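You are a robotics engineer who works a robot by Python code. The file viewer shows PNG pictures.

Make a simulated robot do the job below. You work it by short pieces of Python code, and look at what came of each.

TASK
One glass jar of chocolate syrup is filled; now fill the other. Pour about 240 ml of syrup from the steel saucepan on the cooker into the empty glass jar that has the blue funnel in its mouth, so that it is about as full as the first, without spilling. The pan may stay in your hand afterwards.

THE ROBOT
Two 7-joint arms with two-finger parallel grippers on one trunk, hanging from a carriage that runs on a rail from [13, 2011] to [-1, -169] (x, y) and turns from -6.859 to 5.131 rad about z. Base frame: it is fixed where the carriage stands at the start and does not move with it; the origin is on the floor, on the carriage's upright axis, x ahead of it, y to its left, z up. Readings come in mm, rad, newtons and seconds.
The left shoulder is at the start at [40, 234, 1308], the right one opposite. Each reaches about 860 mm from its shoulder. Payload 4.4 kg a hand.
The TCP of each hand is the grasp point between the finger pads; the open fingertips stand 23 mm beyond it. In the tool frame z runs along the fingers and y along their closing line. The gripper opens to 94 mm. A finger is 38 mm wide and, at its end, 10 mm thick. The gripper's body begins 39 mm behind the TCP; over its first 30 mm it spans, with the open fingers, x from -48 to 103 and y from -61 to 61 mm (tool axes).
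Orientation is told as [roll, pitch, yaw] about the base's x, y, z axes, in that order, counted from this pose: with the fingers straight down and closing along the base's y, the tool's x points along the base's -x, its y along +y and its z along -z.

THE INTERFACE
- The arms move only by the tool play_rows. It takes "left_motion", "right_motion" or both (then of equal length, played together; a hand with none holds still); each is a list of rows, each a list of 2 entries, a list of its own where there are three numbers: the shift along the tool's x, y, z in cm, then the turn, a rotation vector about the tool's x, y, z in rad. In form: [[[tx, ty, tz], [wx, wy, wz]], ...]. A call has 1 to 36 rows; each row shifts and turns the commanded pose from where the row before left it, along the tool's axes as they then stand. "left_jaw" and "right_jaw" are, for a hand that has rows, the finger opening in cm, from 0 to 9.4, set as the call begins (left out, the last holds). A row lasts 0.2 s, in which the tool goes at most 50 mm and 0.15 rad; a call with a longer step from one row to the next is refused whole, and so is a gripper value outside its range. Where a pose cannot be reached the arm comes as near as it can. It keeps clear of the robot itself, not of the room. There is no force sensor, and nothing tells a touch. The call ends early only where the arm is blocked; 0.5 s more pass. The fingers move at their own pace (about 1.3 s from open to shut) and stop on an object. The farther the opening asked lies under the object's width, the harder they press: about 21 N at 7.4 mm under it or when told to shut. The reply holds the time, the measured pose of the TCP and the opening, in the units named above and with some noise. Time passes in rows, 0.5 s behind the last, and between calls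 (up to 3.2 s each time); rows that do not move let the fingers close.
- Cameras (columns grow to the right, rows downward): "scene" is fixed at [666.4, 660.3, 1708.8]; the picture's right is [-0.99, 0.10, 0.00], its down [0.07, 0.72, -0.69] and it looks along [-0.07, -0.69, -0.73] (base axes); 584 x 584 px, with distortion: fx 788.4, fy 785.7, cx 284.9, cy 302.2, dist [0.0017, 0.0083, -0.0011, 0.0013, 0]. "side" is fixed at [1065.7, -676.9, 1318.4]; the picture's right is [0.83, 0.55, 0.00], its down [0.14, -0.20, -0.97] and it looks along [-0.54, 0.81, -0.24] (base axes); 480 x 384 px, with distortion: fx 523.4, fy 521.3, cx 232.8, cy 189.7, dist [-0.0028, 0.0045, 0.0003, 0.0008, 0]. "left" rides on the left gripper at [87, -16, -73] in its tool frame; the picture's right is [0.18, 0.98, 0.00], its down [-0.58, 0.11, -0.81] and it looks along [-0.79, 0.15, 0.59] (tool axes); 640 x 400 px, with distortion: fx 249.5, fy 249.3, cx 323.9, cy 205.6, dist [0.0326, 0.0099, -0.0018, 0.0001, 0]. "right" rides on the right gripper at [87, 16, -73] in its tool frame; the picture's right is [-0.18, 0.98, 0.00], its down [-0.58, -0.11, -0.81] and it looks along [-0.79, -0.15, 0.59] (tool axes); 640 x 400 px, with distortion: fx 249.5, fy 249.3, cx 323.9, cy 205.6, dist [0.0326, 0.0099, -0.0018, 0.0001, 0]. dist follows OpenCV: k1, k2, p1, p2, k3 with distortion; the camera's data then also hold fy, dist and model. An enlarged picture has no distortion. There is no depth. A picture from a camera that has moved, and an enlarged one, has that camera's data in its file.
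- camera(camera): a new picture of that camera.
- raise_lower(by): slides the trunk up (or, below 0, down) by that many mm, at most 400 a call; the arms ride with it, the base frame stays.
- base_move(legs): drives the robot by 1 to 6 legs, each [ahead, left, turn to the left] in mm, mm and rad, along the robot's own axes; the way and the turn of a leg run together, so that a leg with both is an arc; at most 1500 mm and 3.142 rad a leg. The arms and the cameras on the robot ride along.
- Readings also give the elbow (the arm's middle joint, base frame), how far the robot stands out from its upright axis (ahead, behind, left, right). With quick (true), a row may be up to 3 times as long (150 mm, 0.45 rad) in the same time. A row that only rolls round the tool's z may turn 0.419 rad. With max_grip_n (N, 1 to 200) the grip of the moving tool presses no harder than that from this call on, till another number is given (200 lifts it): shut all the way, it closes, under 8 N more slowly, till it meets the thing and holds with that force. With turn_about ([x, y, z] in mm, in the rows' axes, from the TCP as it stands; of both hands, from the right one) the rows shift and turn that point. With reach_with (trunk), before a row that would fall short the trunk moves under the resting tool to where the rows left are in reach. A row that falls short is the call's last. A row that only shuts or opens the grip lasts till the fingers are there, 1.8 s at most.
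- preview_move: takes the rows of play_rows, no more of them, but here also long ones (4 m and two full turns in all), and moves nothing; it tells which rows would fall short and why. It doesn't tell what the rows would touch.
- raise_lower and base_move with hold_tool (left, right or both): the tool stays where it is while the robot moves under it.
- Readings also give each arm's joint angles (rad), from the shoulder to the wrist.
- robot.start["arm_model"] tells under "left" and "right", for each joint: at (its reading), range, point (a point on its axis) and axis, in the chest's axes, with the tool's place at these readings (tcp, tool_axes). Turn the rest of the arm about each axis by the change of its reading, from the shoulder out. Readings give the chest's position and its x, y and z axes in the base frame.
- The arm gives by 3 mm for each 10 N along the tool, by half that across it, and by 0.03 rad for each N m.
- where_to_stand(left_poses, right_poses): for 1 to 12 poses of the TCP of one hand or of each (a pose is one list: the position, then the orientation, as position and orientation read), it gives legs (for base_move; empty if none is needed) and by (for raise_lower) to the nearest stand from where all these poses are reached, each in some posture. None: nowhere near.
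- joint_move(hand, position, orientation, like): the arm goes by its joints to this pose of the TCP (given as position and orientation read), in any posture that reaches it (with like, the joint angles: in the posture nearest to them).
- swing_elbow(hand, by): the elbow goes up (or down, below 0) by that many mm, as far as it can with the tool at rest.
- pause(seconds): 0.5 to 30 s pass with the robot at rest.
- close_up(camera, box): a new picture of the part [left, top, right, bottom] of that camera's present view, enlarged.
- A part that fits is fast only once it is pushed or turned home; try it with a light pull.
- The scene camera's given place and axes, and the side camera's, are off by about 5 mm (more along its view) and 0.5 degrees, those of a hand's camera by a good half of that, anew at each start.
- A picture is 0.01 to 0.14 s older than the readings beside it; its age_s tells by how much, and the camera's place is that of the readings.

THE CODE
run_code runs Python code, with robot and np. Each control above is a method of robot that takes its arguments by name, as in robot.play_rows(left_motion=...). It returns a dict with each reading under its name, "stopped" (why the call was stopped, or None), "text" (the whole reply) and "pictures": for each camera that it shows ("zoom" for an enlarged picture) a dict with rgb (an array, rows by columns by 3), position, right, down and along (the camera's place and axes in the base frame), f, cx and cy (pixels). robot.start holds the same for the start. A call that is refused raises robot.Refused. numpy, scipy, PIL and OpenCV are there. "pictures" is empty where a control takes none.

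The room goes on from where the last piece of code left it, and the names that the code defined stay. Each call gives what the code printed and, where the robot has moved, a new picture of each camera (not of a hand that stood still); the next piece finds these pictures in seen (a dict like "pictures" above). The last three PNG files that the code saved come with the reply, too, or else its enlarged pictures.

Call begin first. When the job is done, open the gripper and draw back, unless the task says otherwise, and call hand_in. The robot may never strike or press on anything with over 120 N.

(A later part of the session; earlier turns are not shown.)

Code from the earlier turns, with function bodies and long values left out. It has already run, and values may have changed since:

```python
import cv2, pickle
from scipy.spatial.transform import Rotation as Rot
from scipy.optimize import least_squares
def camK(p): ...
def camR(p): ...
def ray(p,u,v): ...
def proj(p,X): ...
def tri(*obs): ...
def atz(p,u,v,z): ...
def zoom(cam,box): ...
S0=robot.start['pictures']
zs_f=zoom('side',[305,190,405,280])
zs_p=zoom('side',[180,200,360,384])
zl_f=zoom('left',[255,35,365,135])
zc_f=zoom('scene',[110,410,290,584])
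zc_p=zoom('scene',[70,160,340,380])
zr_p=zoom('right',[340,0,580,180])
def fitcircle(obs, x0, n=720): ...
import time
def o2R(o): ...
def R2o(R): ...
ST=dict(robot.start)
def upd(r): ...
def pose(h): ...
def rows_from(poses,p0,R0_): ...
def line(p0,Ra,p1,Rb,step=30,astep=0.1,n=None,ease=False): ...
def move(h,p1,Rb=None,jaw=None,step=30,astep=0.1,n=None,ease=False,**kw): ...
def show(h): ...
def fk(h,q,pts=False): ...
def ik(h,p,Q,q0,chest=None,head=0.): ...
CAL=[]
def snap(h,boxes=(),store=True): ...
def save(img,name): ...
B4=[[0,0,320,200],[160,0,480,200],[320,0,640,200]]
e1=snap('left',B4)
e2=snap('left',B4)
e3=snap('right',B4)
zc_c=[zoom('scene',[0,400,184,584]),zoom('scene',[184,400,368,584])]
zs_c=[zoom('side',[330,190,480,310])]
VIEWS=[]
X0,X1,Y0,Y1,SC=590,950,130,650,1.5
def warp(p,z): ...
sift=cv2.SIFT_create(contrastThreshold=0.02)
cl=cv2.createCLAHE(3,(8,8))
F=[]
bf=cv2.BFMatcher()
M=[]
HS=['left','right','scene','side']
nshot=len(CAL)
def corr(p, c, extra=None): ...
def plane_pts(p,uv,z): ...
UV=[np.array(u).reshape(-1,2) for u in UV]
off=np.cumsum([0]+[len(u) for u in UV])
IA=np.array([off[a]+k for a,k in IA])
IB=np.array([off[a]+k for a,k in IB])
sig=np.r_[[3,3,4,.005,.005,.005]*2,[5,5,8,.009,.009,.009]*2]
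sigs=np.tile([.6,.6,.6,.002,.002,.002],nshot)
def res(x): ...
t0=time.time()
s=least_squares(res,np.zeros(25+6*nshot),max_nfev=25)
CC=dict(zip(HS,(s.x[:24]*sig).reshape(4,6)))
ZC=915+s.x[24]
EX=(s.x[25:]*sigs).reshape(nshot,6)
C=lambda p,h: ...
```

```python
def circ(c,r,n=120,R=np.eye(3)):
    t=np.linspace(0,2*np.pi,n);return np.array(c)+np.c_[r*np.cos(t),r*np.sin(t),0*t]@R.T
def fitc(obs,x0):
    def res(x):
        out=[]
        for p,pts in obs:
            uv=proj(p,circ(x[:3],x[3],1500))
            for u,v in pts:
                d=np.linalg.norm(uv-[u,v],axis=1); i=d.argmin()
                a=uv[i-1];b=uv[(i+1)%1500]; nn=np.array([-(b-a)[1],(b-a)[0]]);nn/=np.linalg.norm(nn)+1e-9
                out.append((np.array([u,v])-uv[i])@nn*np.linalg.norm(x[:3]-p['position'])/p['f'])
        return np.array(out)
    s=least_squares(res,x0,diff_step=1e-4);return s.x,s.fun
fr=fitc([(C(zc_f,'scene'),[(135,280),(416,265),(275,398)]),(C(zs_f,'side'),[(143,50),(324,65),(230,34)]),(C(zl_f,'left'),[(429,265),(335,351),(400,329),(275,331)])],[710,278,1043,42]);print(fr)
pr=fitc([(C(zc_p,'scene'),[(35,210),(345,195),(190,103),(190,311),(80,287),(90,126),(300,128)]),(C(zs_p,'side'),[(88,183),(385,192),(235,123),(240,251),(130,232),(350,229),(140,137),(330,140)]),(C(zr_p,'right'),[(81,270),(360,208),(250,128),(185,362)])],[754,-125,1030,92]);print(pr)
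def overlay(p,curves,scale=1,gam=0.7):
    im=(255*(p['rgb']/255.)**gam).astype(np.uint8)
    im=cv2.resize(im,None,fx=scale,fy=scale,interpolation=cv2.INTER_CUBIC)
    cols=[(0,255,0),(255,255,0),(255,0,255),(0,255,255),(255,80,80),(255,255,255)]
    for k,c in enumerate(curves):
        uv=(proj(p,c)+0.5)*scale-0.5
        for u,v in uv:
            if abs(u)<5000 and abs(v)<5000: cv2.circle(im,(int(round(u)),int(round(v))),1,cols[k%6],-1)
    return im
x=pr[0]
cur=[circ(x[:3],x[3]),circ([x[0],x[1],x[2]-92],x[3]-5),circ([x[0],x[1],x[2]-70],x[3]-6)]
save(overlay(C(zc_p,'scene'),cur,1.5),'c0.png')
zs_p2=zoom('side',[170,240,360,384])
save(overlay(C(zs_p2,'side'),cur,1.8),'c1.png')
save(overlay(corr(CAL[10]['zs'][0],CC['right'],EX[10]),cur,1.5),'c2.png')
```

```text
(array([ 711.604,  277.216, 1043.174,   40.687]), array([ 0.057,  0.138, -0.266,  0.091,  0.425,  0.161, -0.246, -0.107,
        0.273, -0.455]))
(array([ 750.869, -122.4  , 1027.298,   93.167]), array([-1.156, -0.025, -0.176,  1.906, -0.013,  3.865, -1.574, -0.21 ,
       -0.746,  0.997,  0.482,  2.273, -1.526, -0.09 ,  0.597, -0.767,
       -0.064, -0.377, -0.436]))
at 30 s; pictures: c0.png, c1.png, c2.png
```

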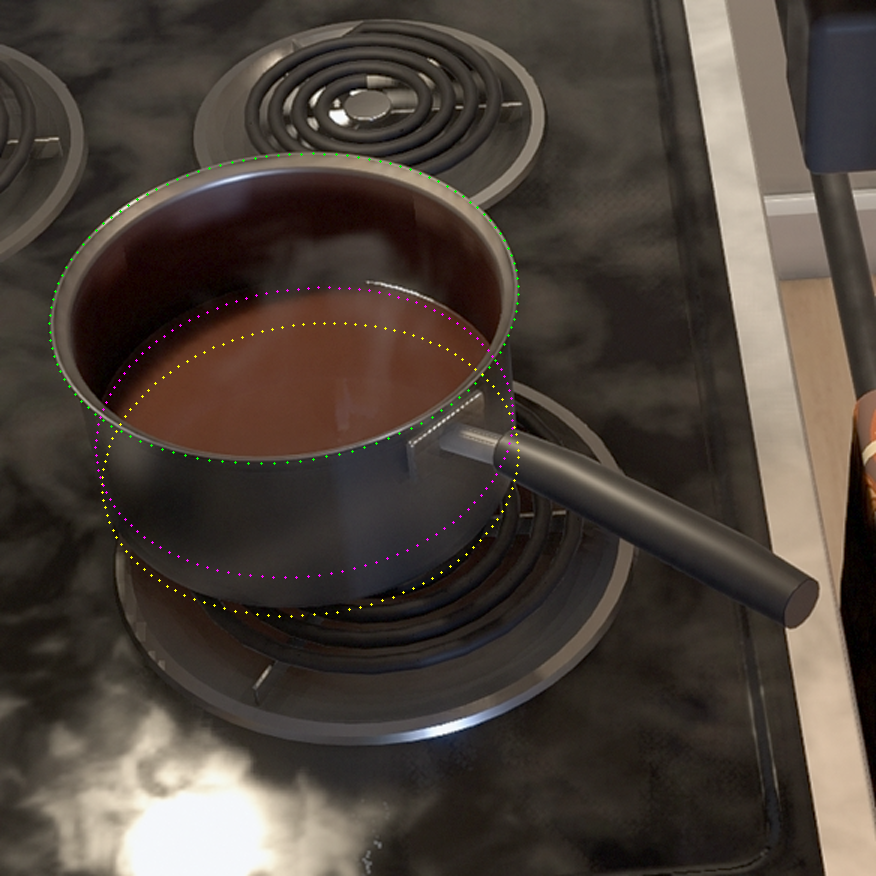

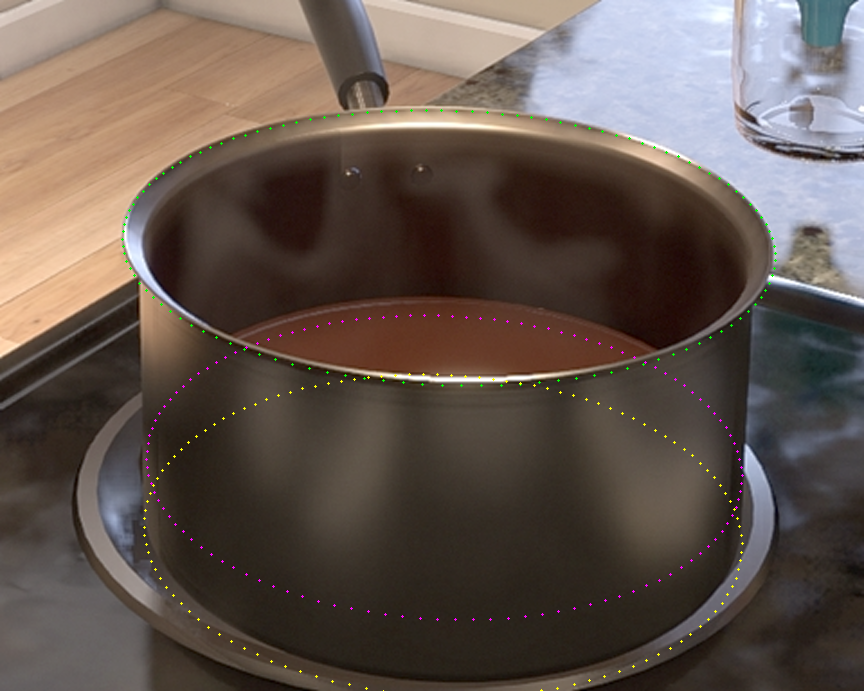

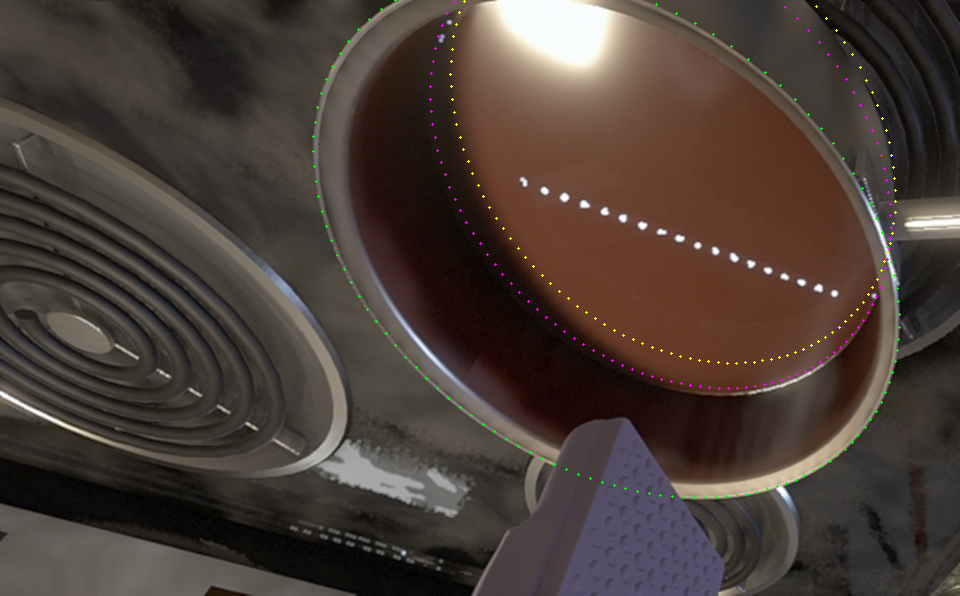

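```python
Hs,_=tri((C(zc_p,'scene'),336,300),(C(zs_p,'side'),198,115));print(Hs,_)
He=np.array([567.9,74.8,1042.9])
ax=np.array([Hs+(He-Hs)*t for t in np.linspace(0,1,16)])
def CZ(i,k): return corr(CAL[i]['zs'][k],CC[CAL[i]['h']],EX[i])
save(overlay(CZ(8,1),[ax],1.5),'c0.png')
save(overlay(CZ(10,2),[ax],1.5),'c1.png')
save(overlay(CZ(13,0),[ax],1.5),'c2.png')
print(np.degrees(np.arctan2((He-Hs)[1],(He-Hs)[0])),np.degrees(np.arctan2(*(He-pr[0][:3])[1::-1])),np.linalg.norm(He-Hs),np.linalg.norm((Hs-pr[0][:3])[:2]))
```

```text
[ 667.23   -31.828 1023.034] [0.9, 0.9]
132.97049367301022 132.85632525312485 147.07371886390177 123.28293769378708
at 30 s; pictures: c0.png, c1.png, c2.png
```

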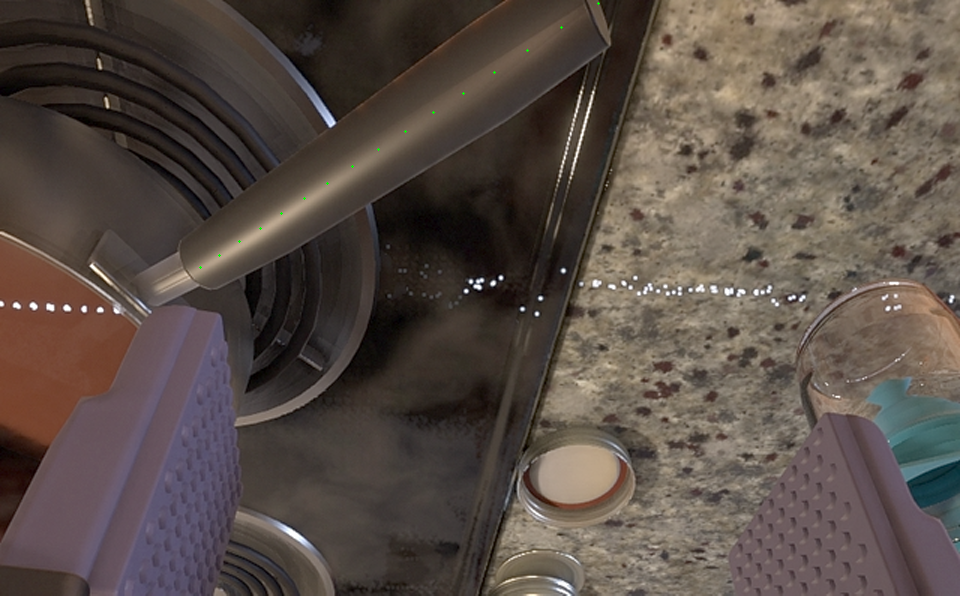

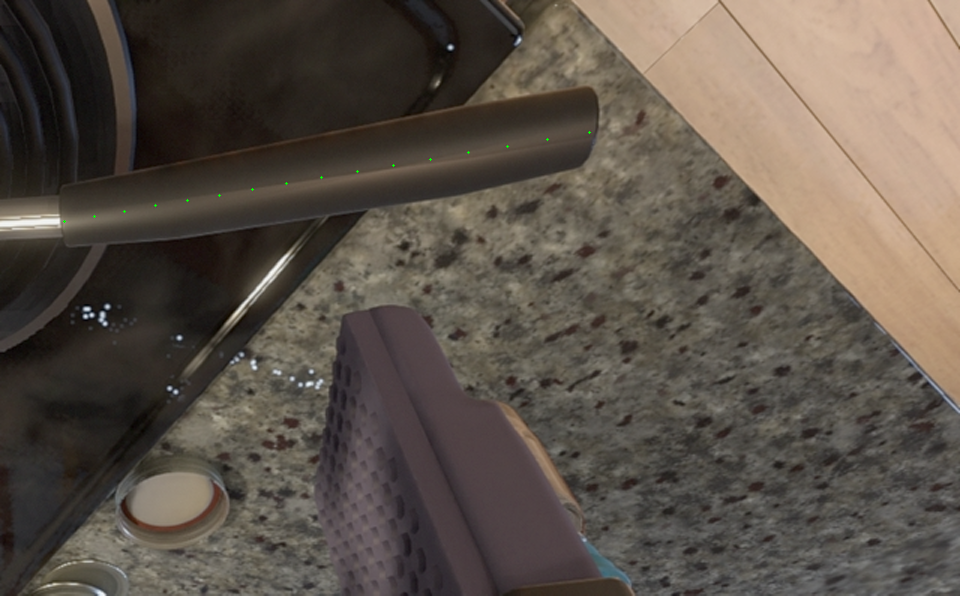

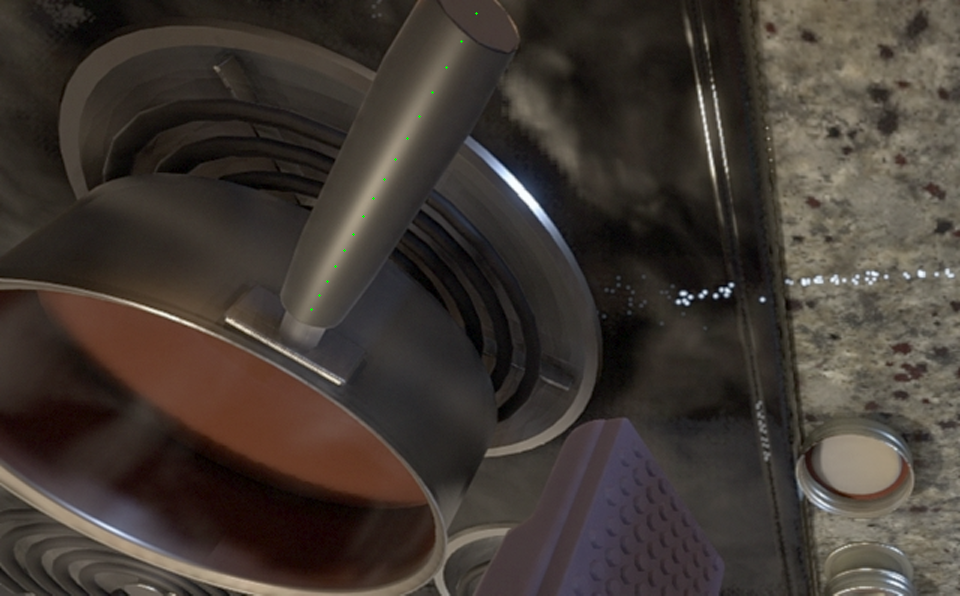

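```python
PC0=np.array([750.9,-122.4,1027.4]);FC=np.array([711.6,277.2,1043.2])
Hs=np.array([667.2,-31.8,1022.3]);He=np.array([567.9,74.8,1042.3])
hd=(He-Hs)/np.linalg.norm(He-Hs)
az=np.array([hd[1],-hd[0],0]);az/=np.linalg.norm(az)
RG=np.c_[hd,np.cross(az,hd),az];PG=Hs+hd*21
print(RG,PG,R2o(RG))
def Rz(a): return Rot.from_euler('z',a).as_matrix()
def Ry(a): return Rot.from_euler('y',a).as_matrix()
def Rx(a): return Rot.from_euler('x',a).as_matrix()
for cz in (1308,1200):
  print('chest',cz)
  q=np.array([1.2,0.6,-1.1,1.5,0,0.3,-1.])
  for nm,p,Q,ch in [('pre',PG-az*90,RG,0),('grasp',PG,RG,0),('lift',PG+[0,0,150],RG,0),('carry',[480,277,1170],Rz(0.82)@RG,150),('pour',[570,277,1255],Ry(1.0)@Rz(0.82)@RG,150)]:
    q,e=ik('right',p,Q,q,chest=[0,ch,cz]);print(nm,q,round(e,1),fk('right',q,True)[2][3]+[0,ch,cz])
print(robot.where_to_stand(right_poses=[list(PG)+list(R2o(RG))])['text'])
p0,Ra=pose('right')
w1=(np.array([520,-100,1200.]),o2R([0,0,-0.6]))
rows=rows_from([w1,(PG-az*120+[0,0,100],RG),(PG-az*120,RG),(PG,RG)],p0,Ra)
print(robot.preview_move(right_motion=rows)['text'])
```

```text
[[-0.675  0.093  0.732]
 [ 0.725 -0.1    0.682]
 [ 0.136  0.991  0.   ]] [ 653.019  -16.577 1025.156] [ 1.571  0.136 -0.821]
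chest 1308
pre [ 0.951  0.678 -1.518  1.678 -1.227 -0.412 -2.262] 0.0 [ 294.28  -444.946 1128.552]
grasp [ 1.006  0.45  -1.496  1.384 -1.31  -0.343 -2.14 ] 0.0 [ 337.521 -369.278 1122.315]
lift [ 1.453  0.535 -1.779  1.646 -0.683 -0.462 -2.396] 0.0 [ 374.735 -398.795 1261.989]
carry [ 1.134  0.374 -1.399  1.733 -0.644  0.267 -2.752] 0.0 [ 368.386 -192.277 1160.641]
pour [ 1.42   0.303 -1.492  1.439 -0.178  0.441 -1.971] 0.0 [ 402.931 -166.148 1255.198]
chest 1200
pre [ 1.289  0.75  -1.71   1.88  -0.792 -0.494 -2.464] 0.0 [ 322.208 -467.002 1113.716]
grasp [ 1.3    0.526 -1.672  1.593 -0.79  -0.421 -2.419] 0.0 [ 366.254 -395.46  1106.152]
lift [ 1.718  0.548 -1.845  1.715 -0.376 -0.441 -2.489] 0.0 [ 372.981 -403.666 1240.774]
carry [ 1.442  0.397 -1.495  1.807 -0.408  0.175 -2.702] 0.0 [ 394.726 -200.441 1156.486]
pour [ 1.688  0.304 -1.592  1.438  0.046  0.437 -1.936] 0.0 [ 404.197 -166.607 1242.335]
legs: []
by: -100.0
every row is in reach
at 30 s; pictures: scene, side
```

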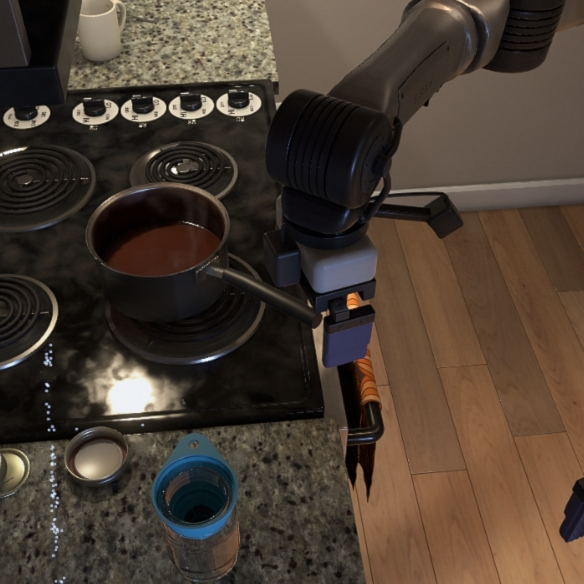

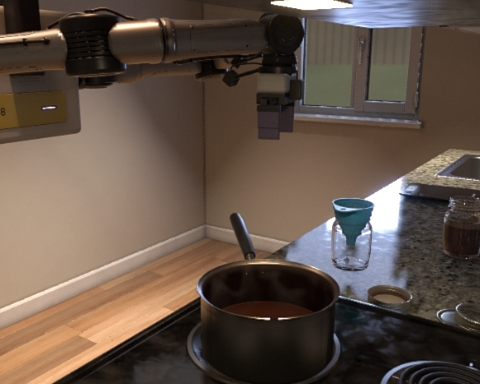

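```python
move('right',w1[0],w1[1]);show('right')
upd(robot.raise_lower(by=-40))
move('right',PG-az*120+[0,0,110],RG);show('right')
move('right',PG-az*120,RG,step=20);show('right');show('left')
```

```text
right [517.6, -100.7, 1198.4] [0.0, 0.004, -0.595] w 93.9 q [1.689, 0.524, -1.576, 1.744, -1.457, 1.606, -1.325] elb [376.0, -395.3, 1344.0] chest [-1.2, -0.4, 1305.5] t 32.9
right [566.8, -99.1, 1135.6] [1.574, 0.136, -0.823] w 93.9 q [0.702, 0.695, -0.845, 2.011, -2.8, 0.386, -0.803] elb [249.1, -456.8, 1050.6] chest [-1.0, -1.8, 1267.9] t 37.9
right [564.4, -97.4, 1024.1] [1.574, 0.138, -0.823] w 93.9 q [0.438, 0.571, -0.728, 1.847, -2.567, 0.197, -1.29] elb [200.0, -417.4, 982.6] chest [-0.9, -0.4, 1268.4] t 39.4
left [420.3, 479.4, 1190.0] [-0.002, -0.005, 0.297] w 93.9 q [1.621, 1.426, -1.384, 1.902, -1.487, 1.784, -2.358] elb [120.6, 599.8, 1278.1] chest [-0.9, -0.4, 1268.4] t 39.4
at 39 s; pictures: scene, right, left, side
```

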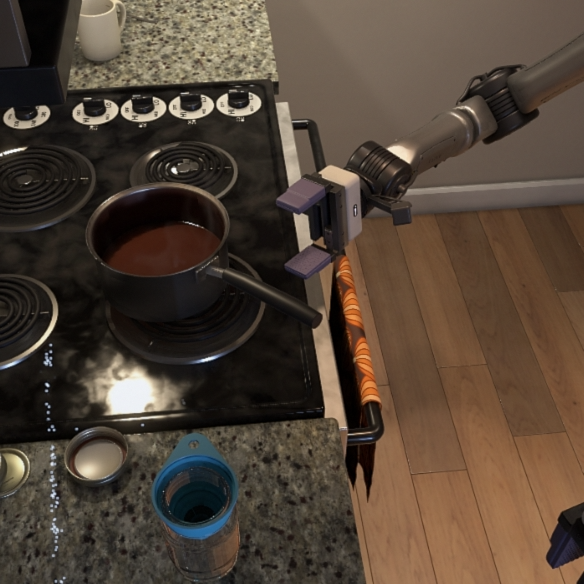

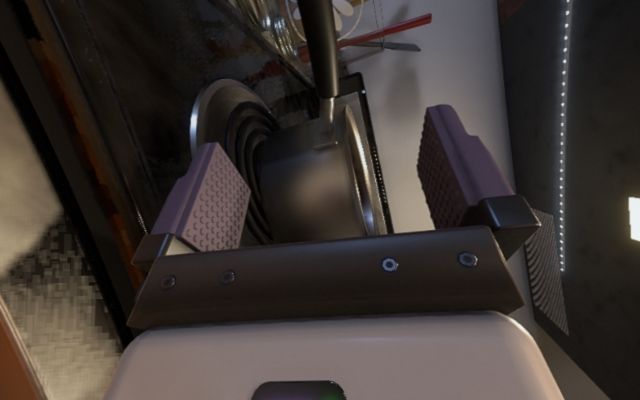

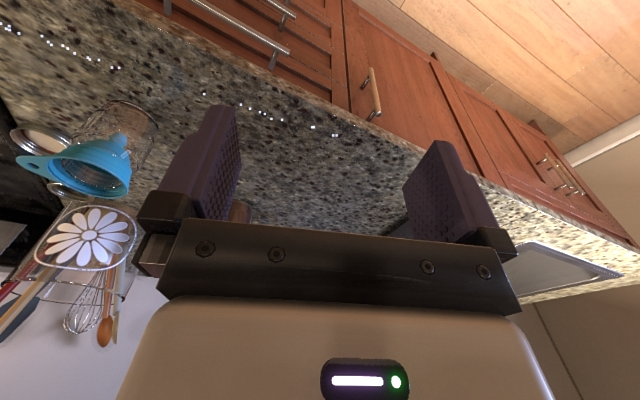

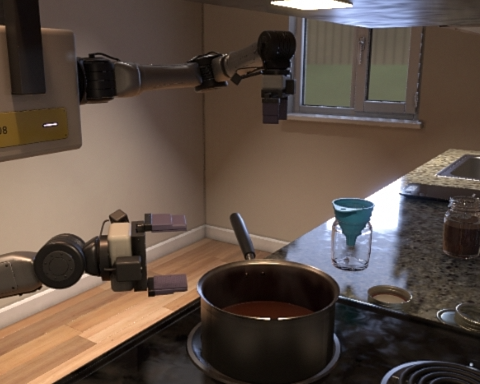

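```python
r=upd(robot.raise_lower(by=-130,hold_tool='both'));show('right');show('left')
move('right',PG-az*55,RG,step=15);show('right')
e=snap('right',[[200,0,460,200]],store=False)
def hpts(rad,up):
    return np.array([Hs+hd*s+up*rad for s in np.linspace(0,147,30)])
save(overlay(C(e['zs'][0],'right'),[hpts(0,RG[:,1]),hpts(11,RG[:,1]),hpts(-11,RG[:,1])],1.5),'c0.png')
```

```text
right [564.6, -98.1, 1025.0] [1.574, 0.138, -0.823] w 93.9 q [0.581, 0.562, -0.609, 2.04, -2.52, 0.531, -1.196] elb [240.2, -419.6, 881.0] chest [-0.3, -0.3, 1140.0] t 42.3
left [420.7, 479.3, 1191.9] [-0.006, -0.004, 0.297] w 93.9 q [2.135, 1.311, -1.632, 1.745, -1.33, 2.011, -2.36] elb [147.5, 589.7, 1207.6] chest [-0.3, -0.3, 1140.0] t 42.3
right [612.0, -53.6, 1024.5] [1.567, 0.13, -0.825] w 93.9 q [0.695, 0.428, -0.681, 1.848, -2.532, 0.511, -1.244] elb [280.9, -370.8, 884.2] chest [-0.3, -0.4, 1140.0] t 43.7
at 44 s; pictures: scene, right, side, c0.png
```

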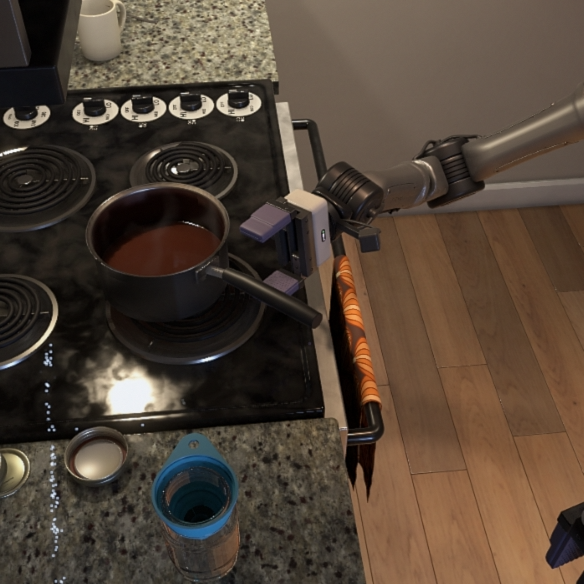

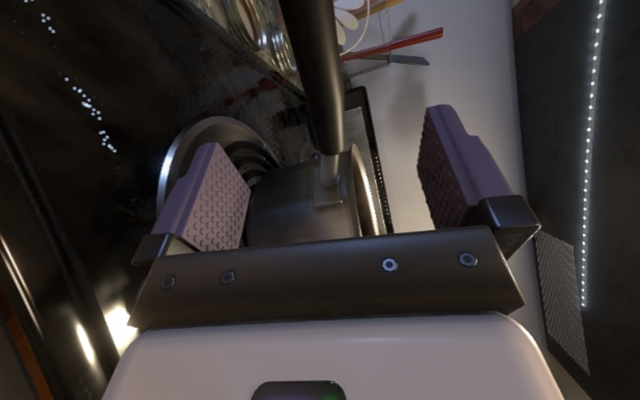

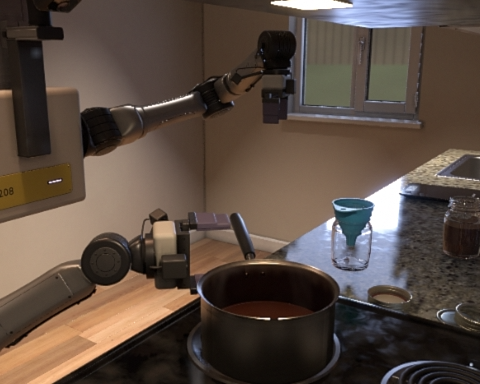

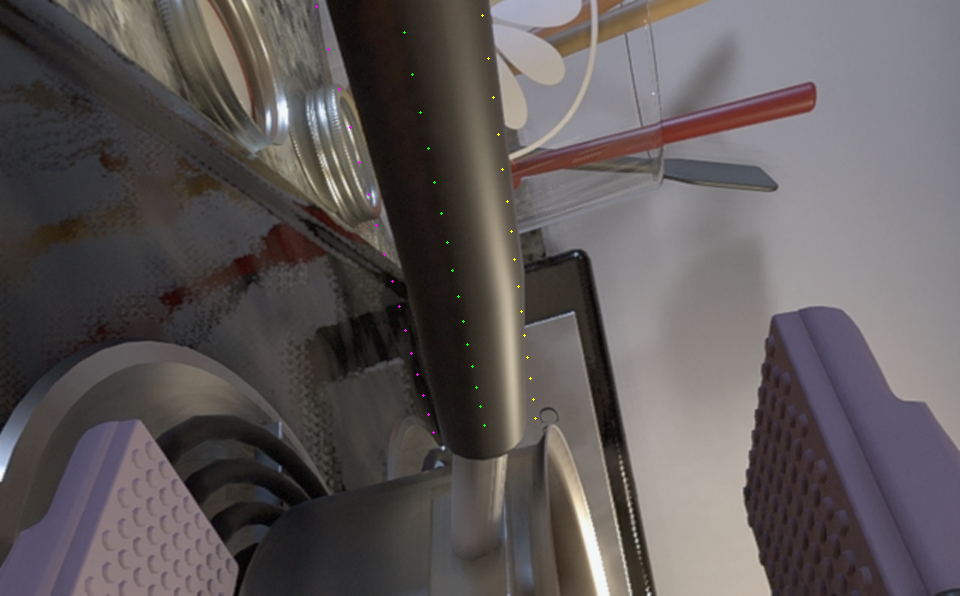

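```python
PG=Hs+hd*22+RG[:,1]*1.0+az*3
move('right',PG,RG,step=12);show('right')
def avgpose(h,n=8):
    ps=[];Rs=[];ws=[]
    for i in range(n):
        upd(robot.camera(camera='side'));p,R=pose(h);ps.append(p);Rs.append(R);ws.append(ST[h+'_gripper_width'])
    return np.mean(ps,0),Rot.from_matrix(Rs).mean().as_matrix(),np.mean(ws),np.std(ps,0)
b0=avgpose('right');print(b0[0],R2o(b0[1]),b0[2:],PG)
Z=[[0.,0,0],[0.,0,0]]
upd(robot.play_rows(right_motion=[Z]*8,right_jaw=0));show('right')
b1=avgpose('right');print(b1[0],R2o(b1[1]),b1[2:])
z=zoom('scene',[170,190,400,340])
```

```text
right [653.9, -14.7, 1026.2] [1.574, 0.138, -0.813] w 93.9 q [0.798, 0.321, -0.738, 1.655, -2.505, 0.452, -1.288] elb [316.5, -332.5, 904.8] chest [-0.2, -0.1, 1140.0] t 45.0
[ 653.9  -14.7 1026.2] [ 1.574  0.138 -0.813] (np.float64(93.9), array([0., 0., 0.])) [ 654.632  -13.907 1026.283]
right [654.6, -13.6, 1026.4] [1.573, 0.157, -0.814] w 21.2 q [0.796, 0.318, -0.731, 1.655, -2.501, 0.457, -1.278] elb [315.3, -335.1, 903.0] chest [-0.3, -0.2, 1140.0] t 48.0
[ 654.6  -13.6 1026.4] [ 1.573  0.157 -0.814] (np.float64(21.2), array([0., 0., 0.]))
at 48 s; pictures: scene, right, side, 122_zoom.png
```

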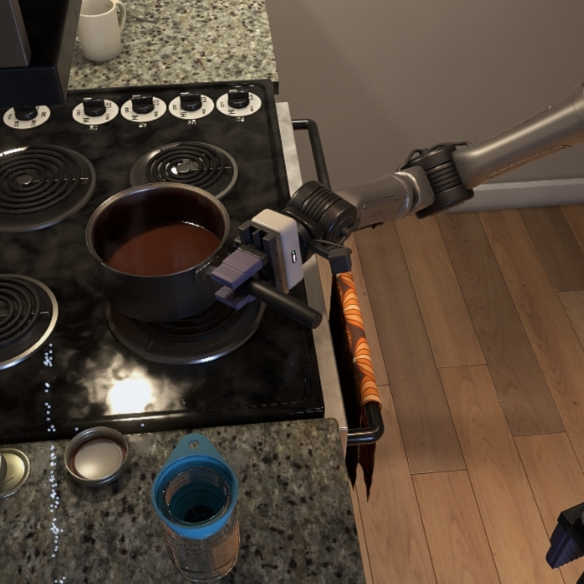

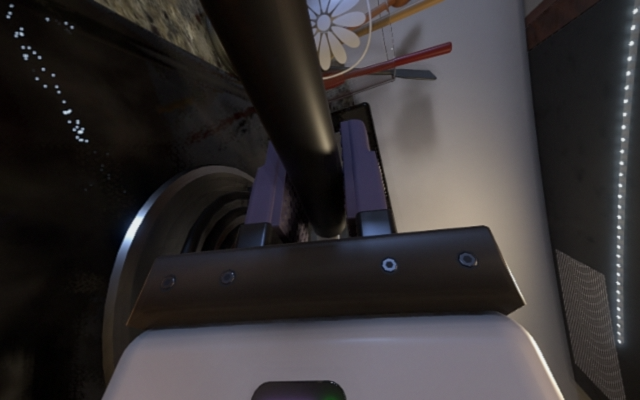

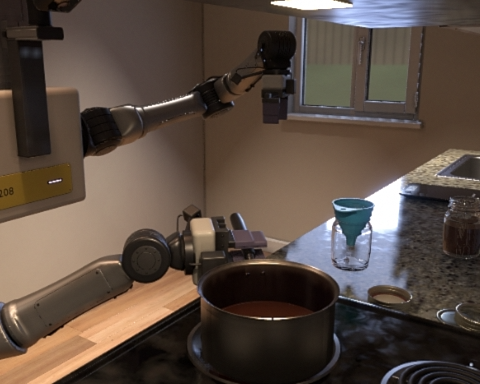

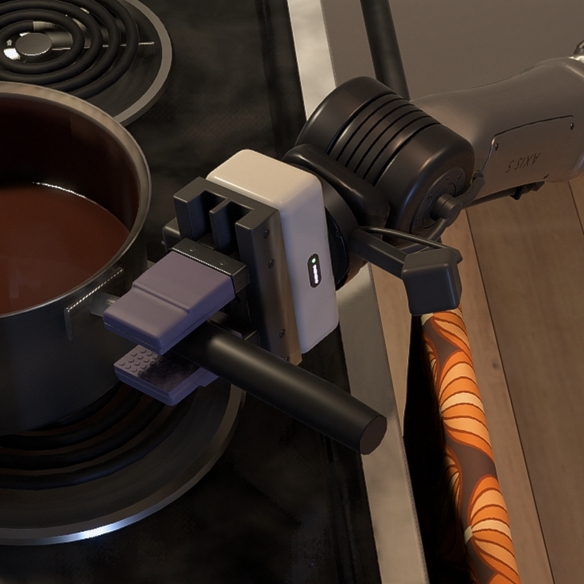

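```python
p,R=pose('right')
move('right',p+[0,0,12],n=6);show('right')
upd(robot.pause(seconds=1));show('right')
z1=zoom('side',[170,200,360,384]);z2=zoom('scene',[70,160,340,380])
```

```text
right [653.5, -12.0, 1038.2] [1.568, 0.155, -0.813] w 23.3 q [0.812, 0.314, -0.724, 1.665, -2.503, 0.49, -1.269] elb [317.8, -329.5, 905.3] chest [-1.4, -0.1, 1139.9] t 49.8
right [653.6, -11.7, 1038.2] [1.568, 0.144, -0.817] w 23.7 q [0.812, 0.314, -0.726, 1.665, -2.51, 0.489, -1.274] elb [317.8, -329.5, 905.3] chest [-1.5, 0.1, 1139.9] t 50.8
at 51 s; pictures: scene, right, side, 126_zoom.png, 127_zoom.png
```

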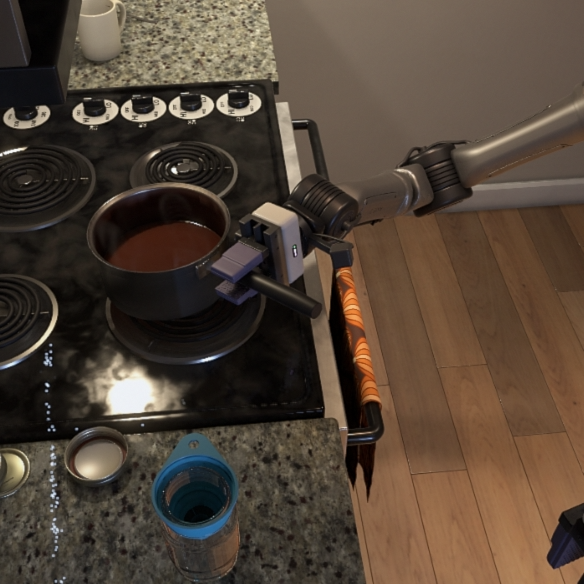

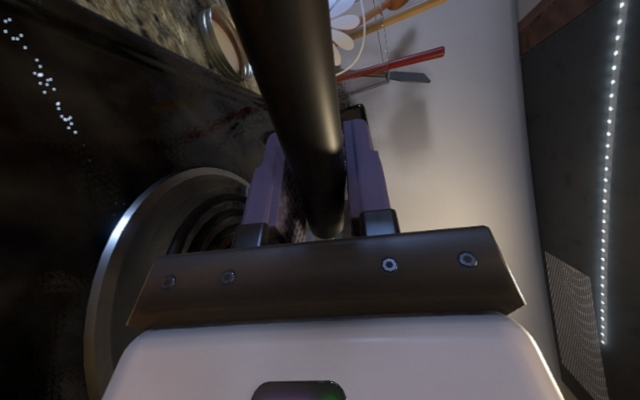

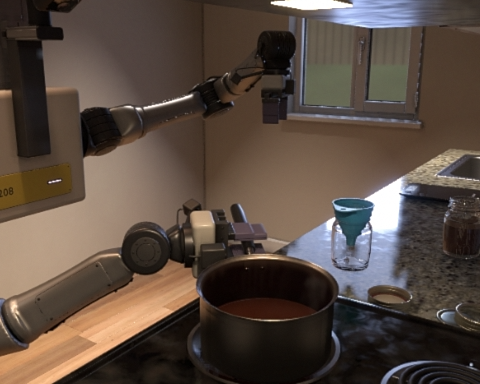

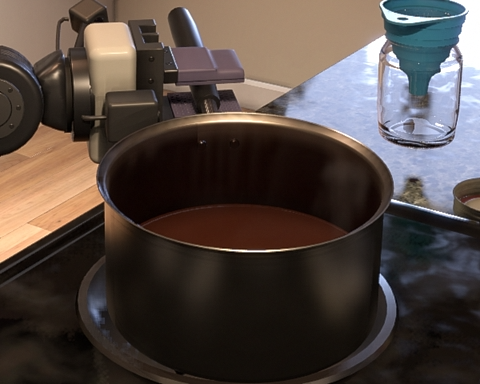

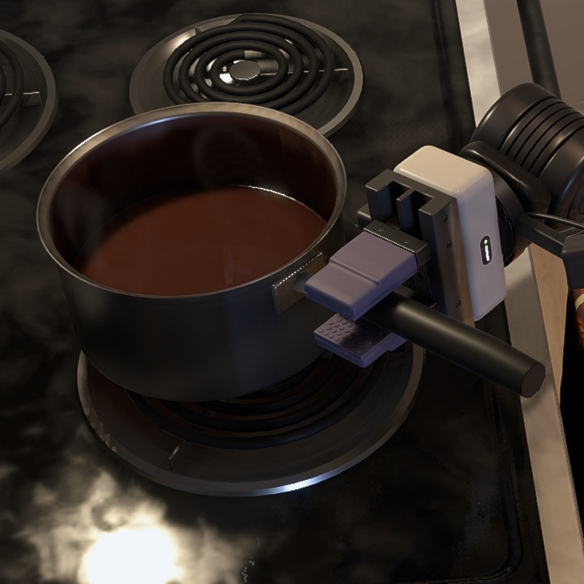

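```python
p,R=pose('right')
move('right',p+[0,0,-12],n=6);show('right')
upd(robot.pause(seconds=1));show('right')
sd=C(S0['side'],'side')
print('room corner',atz(sd,205,237,0),atz(sd,0,327,0), 'oven handle',atz(C(S0['scene'],'scene'),378,435,850))
up=RG[:,1]
PL=Hs+hd*128+up*1.0
RL_in=np.c_[-az,-up,-hd];RL_out=np.c_[az,up,-hd]
print(np.linalg.det(RL_in),np.linalg.det(RL_out),R2o(RL_in),R2o(RL_out),PL)
LIP0=PC0-np.array([hd[0],hd[1],0])/np.hypot(hd[0],hd[1])*93.2
yaw0=np.arctan2(-hd[1],-hd[0]);print(LIP0,yaw0)
def panT(lip,yaw,tilt):
    A=Rz(yaw)@Ry(tilt)@Rz(-yaw0);return A,np.array(lip)-A@LIP0
def ik2(h,p,Q,q0,chest,head,elbz=None):
    q,e=ik(h,p,Q,q0,chest,head);el=Rz(head)@fk(h,q,True)[2][3]+chest
    return q,e,el
for nm,RL,q7 in(('in',RL_in,-1.2),('out',RL_out,1.9)):
  ql=np.array([0.8,0.7,-0.7,1.9,-2.4,0.5,q7]);qr=np.array(ST['right_joint angles'])
  for lip,yaw,tilt,ch,head in[(LIP0,yaw0,0,[0,0,1140],0),(LIP0+[0,0,60],yaw0,0,[0,0,1200],0),([830,-100,1090],-0.6,0.3,[0,0,1250],0),([750,100,1120],-0.3,0.4,[0,0,1300],0.3),([700,277,1075],-0.1,0.55,[0,0,1350],0.45),([700,277,1065],-0.1,1.05,[0,0,1350],0.45)]:
    A,t=panT(lip,yaw,tilt);ch=np.array(ch,float)
    ql,el,ell=ik2('left',A@PL+t,A@RL,ql,ch,head);qr,er,elr=ik2('right',A@PG+t,A@RG,qr,ch,head)
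    print(nm,tilt,'L',ql,round(el,1),ell.round(),'| R',qr,round(er,1),elr.round())
```

```text
right [653.7, -13.2, 1027.7] [1.569, 0.131, -0.819] w 22.0 q [0.798, 0.318, -0.735, 1.658, -2.515, 0.464, -1.288] elb [316.5, -331.6, 903.9] chest [-1.4, 0.1, 1139.9] t 52.3
right [653.7, -13.2, 1027.7] [1.567, 0.13, -0.817] w 21.9 q [0.798, 0.318, -0.735, 1.658, -2.515, 0.466, -1.288] elb [316.5, -331.6, 903.9] chest [-1.3, 0.1, 1139.9] t 53.3
room corner [-1227.489  2364.955     0.   ] [-1251.255   663.99      0.   ] oven handle [488.897 109.373 850.   ]
1.0 1.0 [-1.434  0.     0.75 ] [ 1.434 -0.    -2.392] [ 580.857   60.89  1040.7  ]
[ 814.426 -190.596 1027.4  ] -0.8208374233325124
in 0 L [ 0.831  0.586 -0.823  1.967 -2.438  0.615 -1.233] 0.0 [294. 423. 937.] | R [ 0.794  0.316 -0.731  1.656 -2.517  0.463 -1.285] 0.0 [ 315. -331.  902.]
in 0 L [ 0.831  0.586 -0.823  1.967 -2.438  0.615 -1.233] 0.0 [294. 423. 997.] | R [ 0.794  0.316 -0.731  1.656 -2.517  0.463 -1.285] 0.0 [ 315. -331.  962.]
in 0.3 L [ 1.036  0.586 -0.823  2.088 -2.439  1.191 -0.973] 0.0 [ 330.  422. 1103.] | R [ 0.889  0.28  -0.786  1.586 -2.054  0.462 -1.354] 0.0 [ 338. -316. 1037.]
in 0.4 L [ 1.103  0.516 -0.866  2.272 -2.426  1.474 -0.801] 0.0 [ 217.  484. 1166.] | R [ 0.695  0.335 -0.647  1.916 -2.248  0.624 -1.103] 0.0 [ 377. -239. 1040.]
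in 0.55 L [ 1.038  0.622 -0.87   2.224 -2.349  1.461 -0.859] 0.0 [ 104.  531. 1206.] | R [ 0.661  0.235 -0.733  1.734 -2.153  0.493 -1.175] 0.0 [ 388. -147. 1073.]
in 1.05 L [ 1.475  0.195 -0.887  1.397 -2.021  1.861 -1.125] 0.0 [ 248.  434. 1334.] | R [ 0.823  0.202 -0.571  1.561 -1.899  0.653 -0.874] 0.0 [ 424. -121. 1118.]
out 0 L [ 0.823  0.58  -0.81   1.967 -2.432  0.621  1.894] 0.0 [293. 421. 934.] | R [ 0.794  0.316 -0.731  1.656 -2.517  0.463 -1.285] 0.0 [ 315. -331.  902.]
out 0 L [ 0.823  0.58  -0.81   1.967 -2.432  0.621  1.894] 0.0 [293. 421. 994.] | R [ 0.794  0.316 -0.731  1.656 -2.517  0.463 -1.285] 0.0 [ 315. -331.  962.]
out 0.3 L [ 1.027  0.58  -0.81   2.088 -2.44   1.198  2.159] 0.0 [ 330.  421. 1100.] | R [ 0.889  0.28  -0.786  1.586 -2.054  0.462 -1.354] 0.0 [ 338. -316. 1037.]
out 0.4 L [ 1.094  0.51  -0.855  2.272 -2.428  1.481  2.331] 0.0 [ 217.  482. 1163.] | R [ 0.695  0.335 -0.647  1.916 -2.248  0.624 -1.103] 0.0 [ 377. -239. 1040.]
out 0.55 L [ 1.028  0.616 -0.857  2.224 -2.352  1.468  2.274] 0.0 [ 104.  529. 1203.] | R [ 0.661  0.235 -0.733  1.734 -2.153  0.493 -1.175] 0.0 [ 388. -147. 1073.]
out 1.05 L [ 1.47   0.191 -0.877  1.397 -2.03   1.867  2.013] 0.0 [ 249.  433. 1332.] | R [ 0.823  0.202 -0.571  1.561 -1.899  0.653 -0.874] 0.0 [ 424. -121. 1118.]
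at 53 s; pictures: scene, right, side
```

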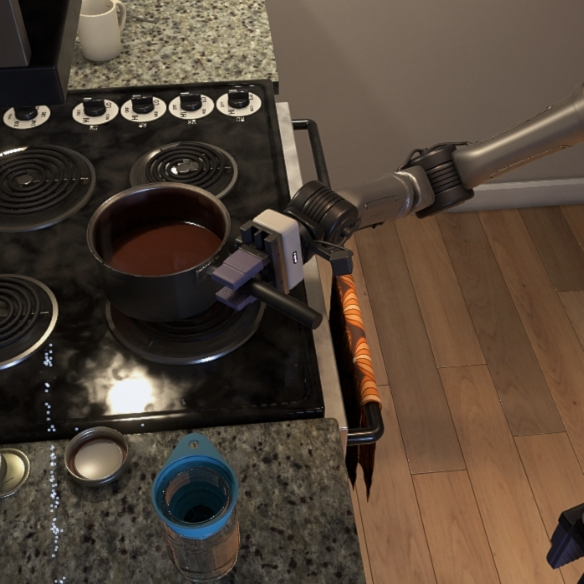

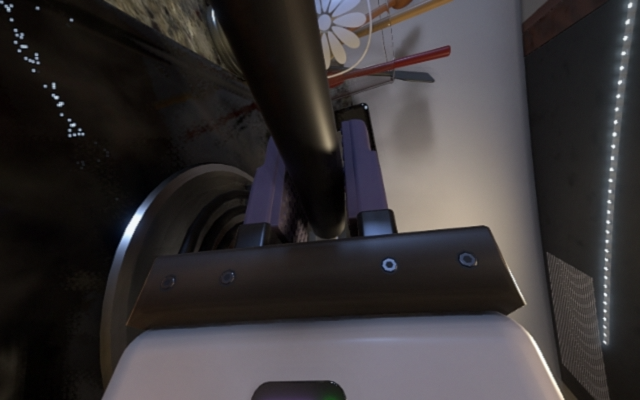

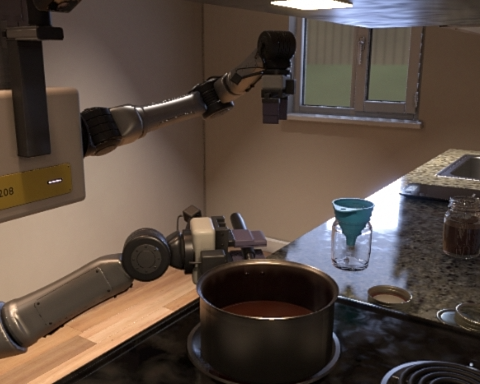

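```python
move('left',[430,420,1070],o2R([0,0,1.5]),astep=0.14);show('left')
move('left',[440,350,1060],o2R([0,0,3.0]),astep=0.14);show('left')
move('left',[460,280,1060],o2R([0.6,0,3.7]),astep=0.12);show('left')
move('left',PL+hd*110,RL_out,astep=0.1);show('left');show('right')
```

```text
left [429.4, 419.8, 1067.5] [0.004, -0.006, 1.501] w 93.9 q [1.97, 1.316, -1.77, 1.963, -1.408, 1.712, -0.991] elb [156.4, 586.8, 1179.0] chest [0.0, 0.1, 1138.8] t 55.6
left [441.3, 350.4, 1061.4] [0.006, 0.003, 3.004] w 93.9 q [1.979, 1.182, -1.812, 2.026, -1.374, 1.623, 0.693] elb [199.9, 568.2, 1199.4] chest [0.1, 0.0, 1138.4] t 58.1
left [459.5, 278.4, 1061.2] [0.596, 0.004, -2.591] w 93.9 q [1.873, 1.265, -1.754, 2.135, -1.335, 1.025, 1.386] elb [174.5, 581.6, 1177.9] chest [-0.4, 0.9, 1140.4] t 60.9
left [507.8, 141.9, 1054.4] [1.436, -0.001, -2.387] w 93.9 q [1.119, 1.04, -1.236, 2.239, -2.77, 0.403, 2.566] elb [237.5, 543.0, 1050.7] chest [-1.1, -0.4, 1137.6] t 63.3
right [654.1, -13.5, 1027.7] [1.567, 0.137, -0.818] w 21.8 q [0.801, 0.318, -0.733, 1.658, -2.512, 0.469, -1.285] elb [318.6, -332.2, 904.8] chest [-1.1, -0.4, 1137.6] t 63.3
at 63 s; pictures: scene, left, side
```

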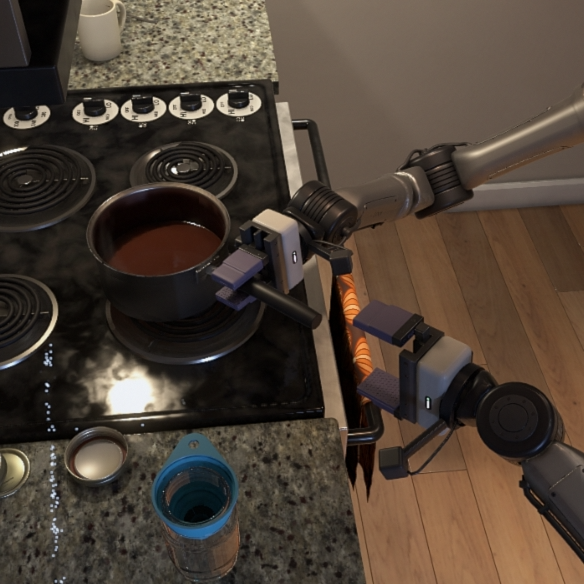

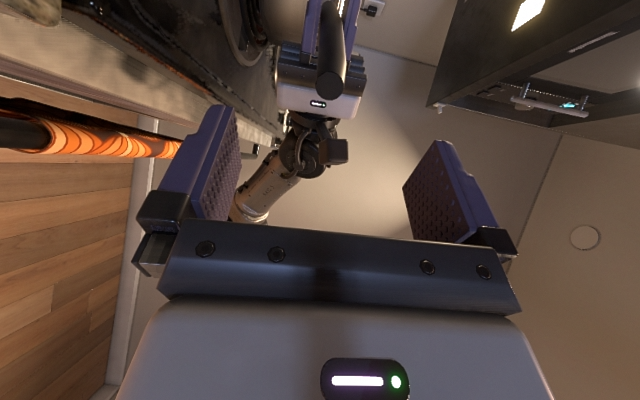

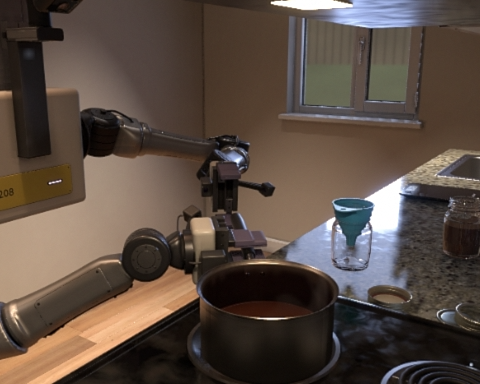

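```python
upd(robot.swing_elbow(hand='left',by=-110));show('left')
move('left',PL+hd*60,RL_out,step=15);show('left')
zl=zoom('left',[240,0,430,160]);zc=zoom('scene',[230,240,350,360])
cur=[hpts(0,up),circ(He,10,40,np.c_[az,up,hd])]
save(overlay(C(zl,'left'),cur,1.3),'c0.png');save(overlay(C(zc,'scene'),cur,1.),'c1.png')
```

```text
left [508.8, 141.0, 1054.1] [1.436, -0.001, -2.388] w 93.9 q [0.635, 0.815, -0.609, 2.238, -2.313, 0.644, 1.881] elb [220.3, 494.5, 939.2] chest [-0.1, -0.6, 1139.9] t 64.7
left [537.8, 104.9, 1050.6] [1.439, 0.0, -2.385] w 93.9 q [0.695, 0.674, -0.66, 2.136, -2.368, 0.686, 1.855] elb [252.6, 454.3, 920.1] chest [0.1, -0.3, 1139.8] t 66.1
at 66 s; pictures: scene, left, side, c0.png, c1.png
```

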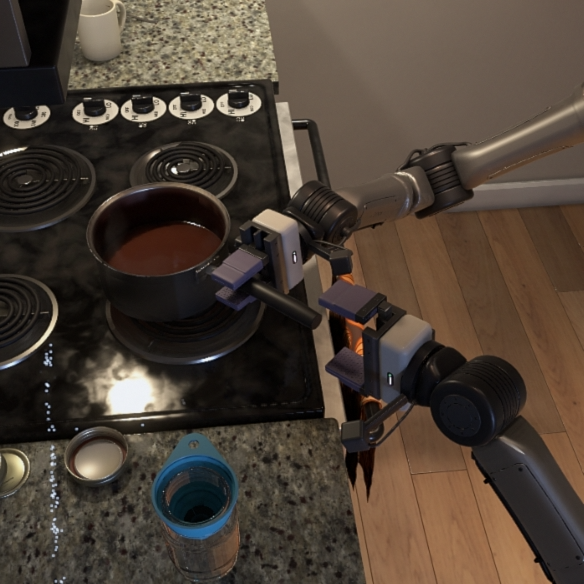

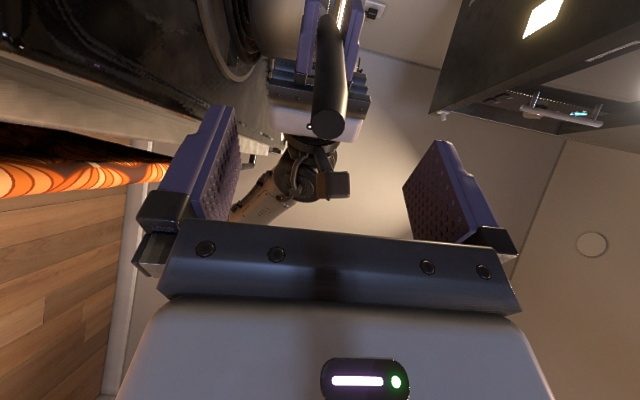

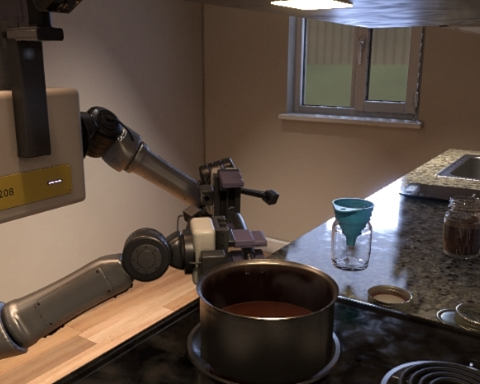

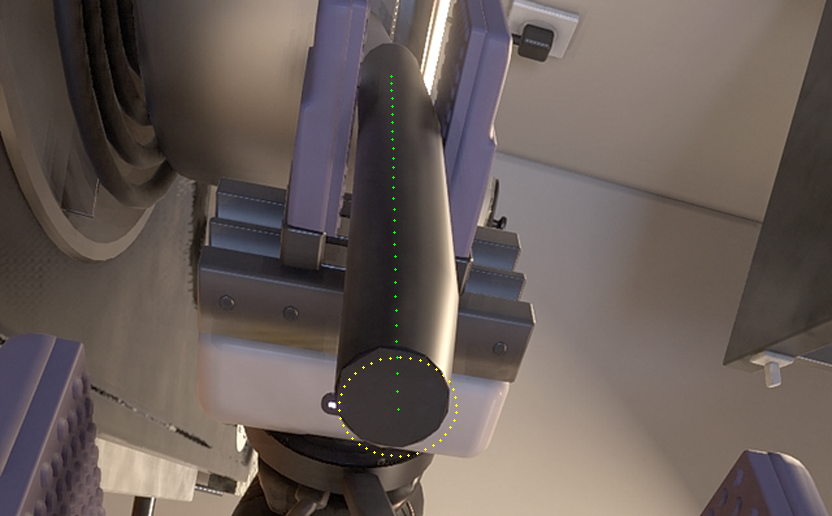

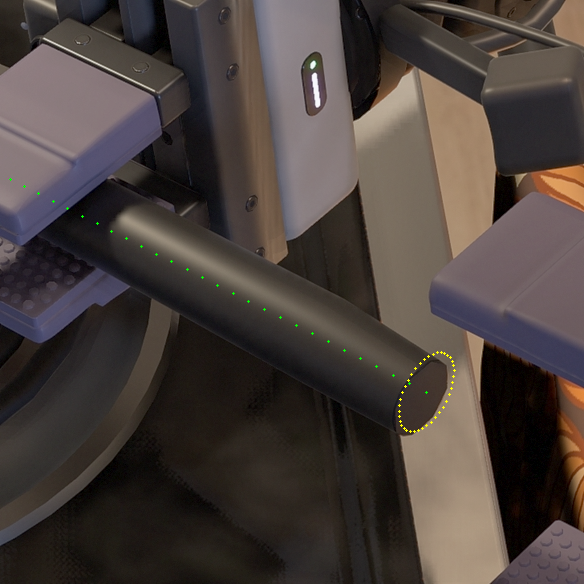

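```python
PL=Hs+hd*126+az*2+up*0.0
move('left',PL+hd*10,RL_out,jaw=6.0,step=12);show('left')
move('left',PL,RL_out,step=6);show('left');print(PL)
upd(robot.play_rows(left_motion=[Z]*8,left_jaw=0));show('left');show('right')
zc=zoom('scene',[170,190,400,420])
```

```text
left [577.5, 68.1, 1039.1] [1.431, -0.007, -2.395] w 60.2 q [0.773, 0.56, -0.735, 1.977, -2.379, 0.66, 1.812] elb [287.2, 415.6, 918.6] chest [-0.5, -0.4, 1137.8] t 67.7
left [584.6, 61.4, 1038.7] [1.434, 0.007, -2.394] w 60.2 q [0.787, 0.539, -0.744, 1.953, -2.386, 0.66, 1.796] elb [291.8, 407.3, 920.6] chest [-0.5, -0.4, 1137.8] t 68.5
[ 583.579   60.903 1039.437]
left [584.5, 61.6, 1038.4] [1.453, 0.007, -2.394] w 21.2 q [0.777, 0.536, -0.737, 1.951, -2.393, 0.641, 1.792] elb [289.0, 409.3, 916.6] chest [-0.4, -0.5, 1137.8] t 70.8
right [654.1, -13.5, 1027.7] [1.568, 0.135, -0.815] w 21.8 q [0.801, 0.316, -0.733, 1.66, -2.512, 0.471, -1.285] elb [316.4, -332.4, 900.5] chest [-0.4, -0.5, 1137.8] t 70.8
at 71 s; pictures: scene, left, side, 145_zoom.png
```

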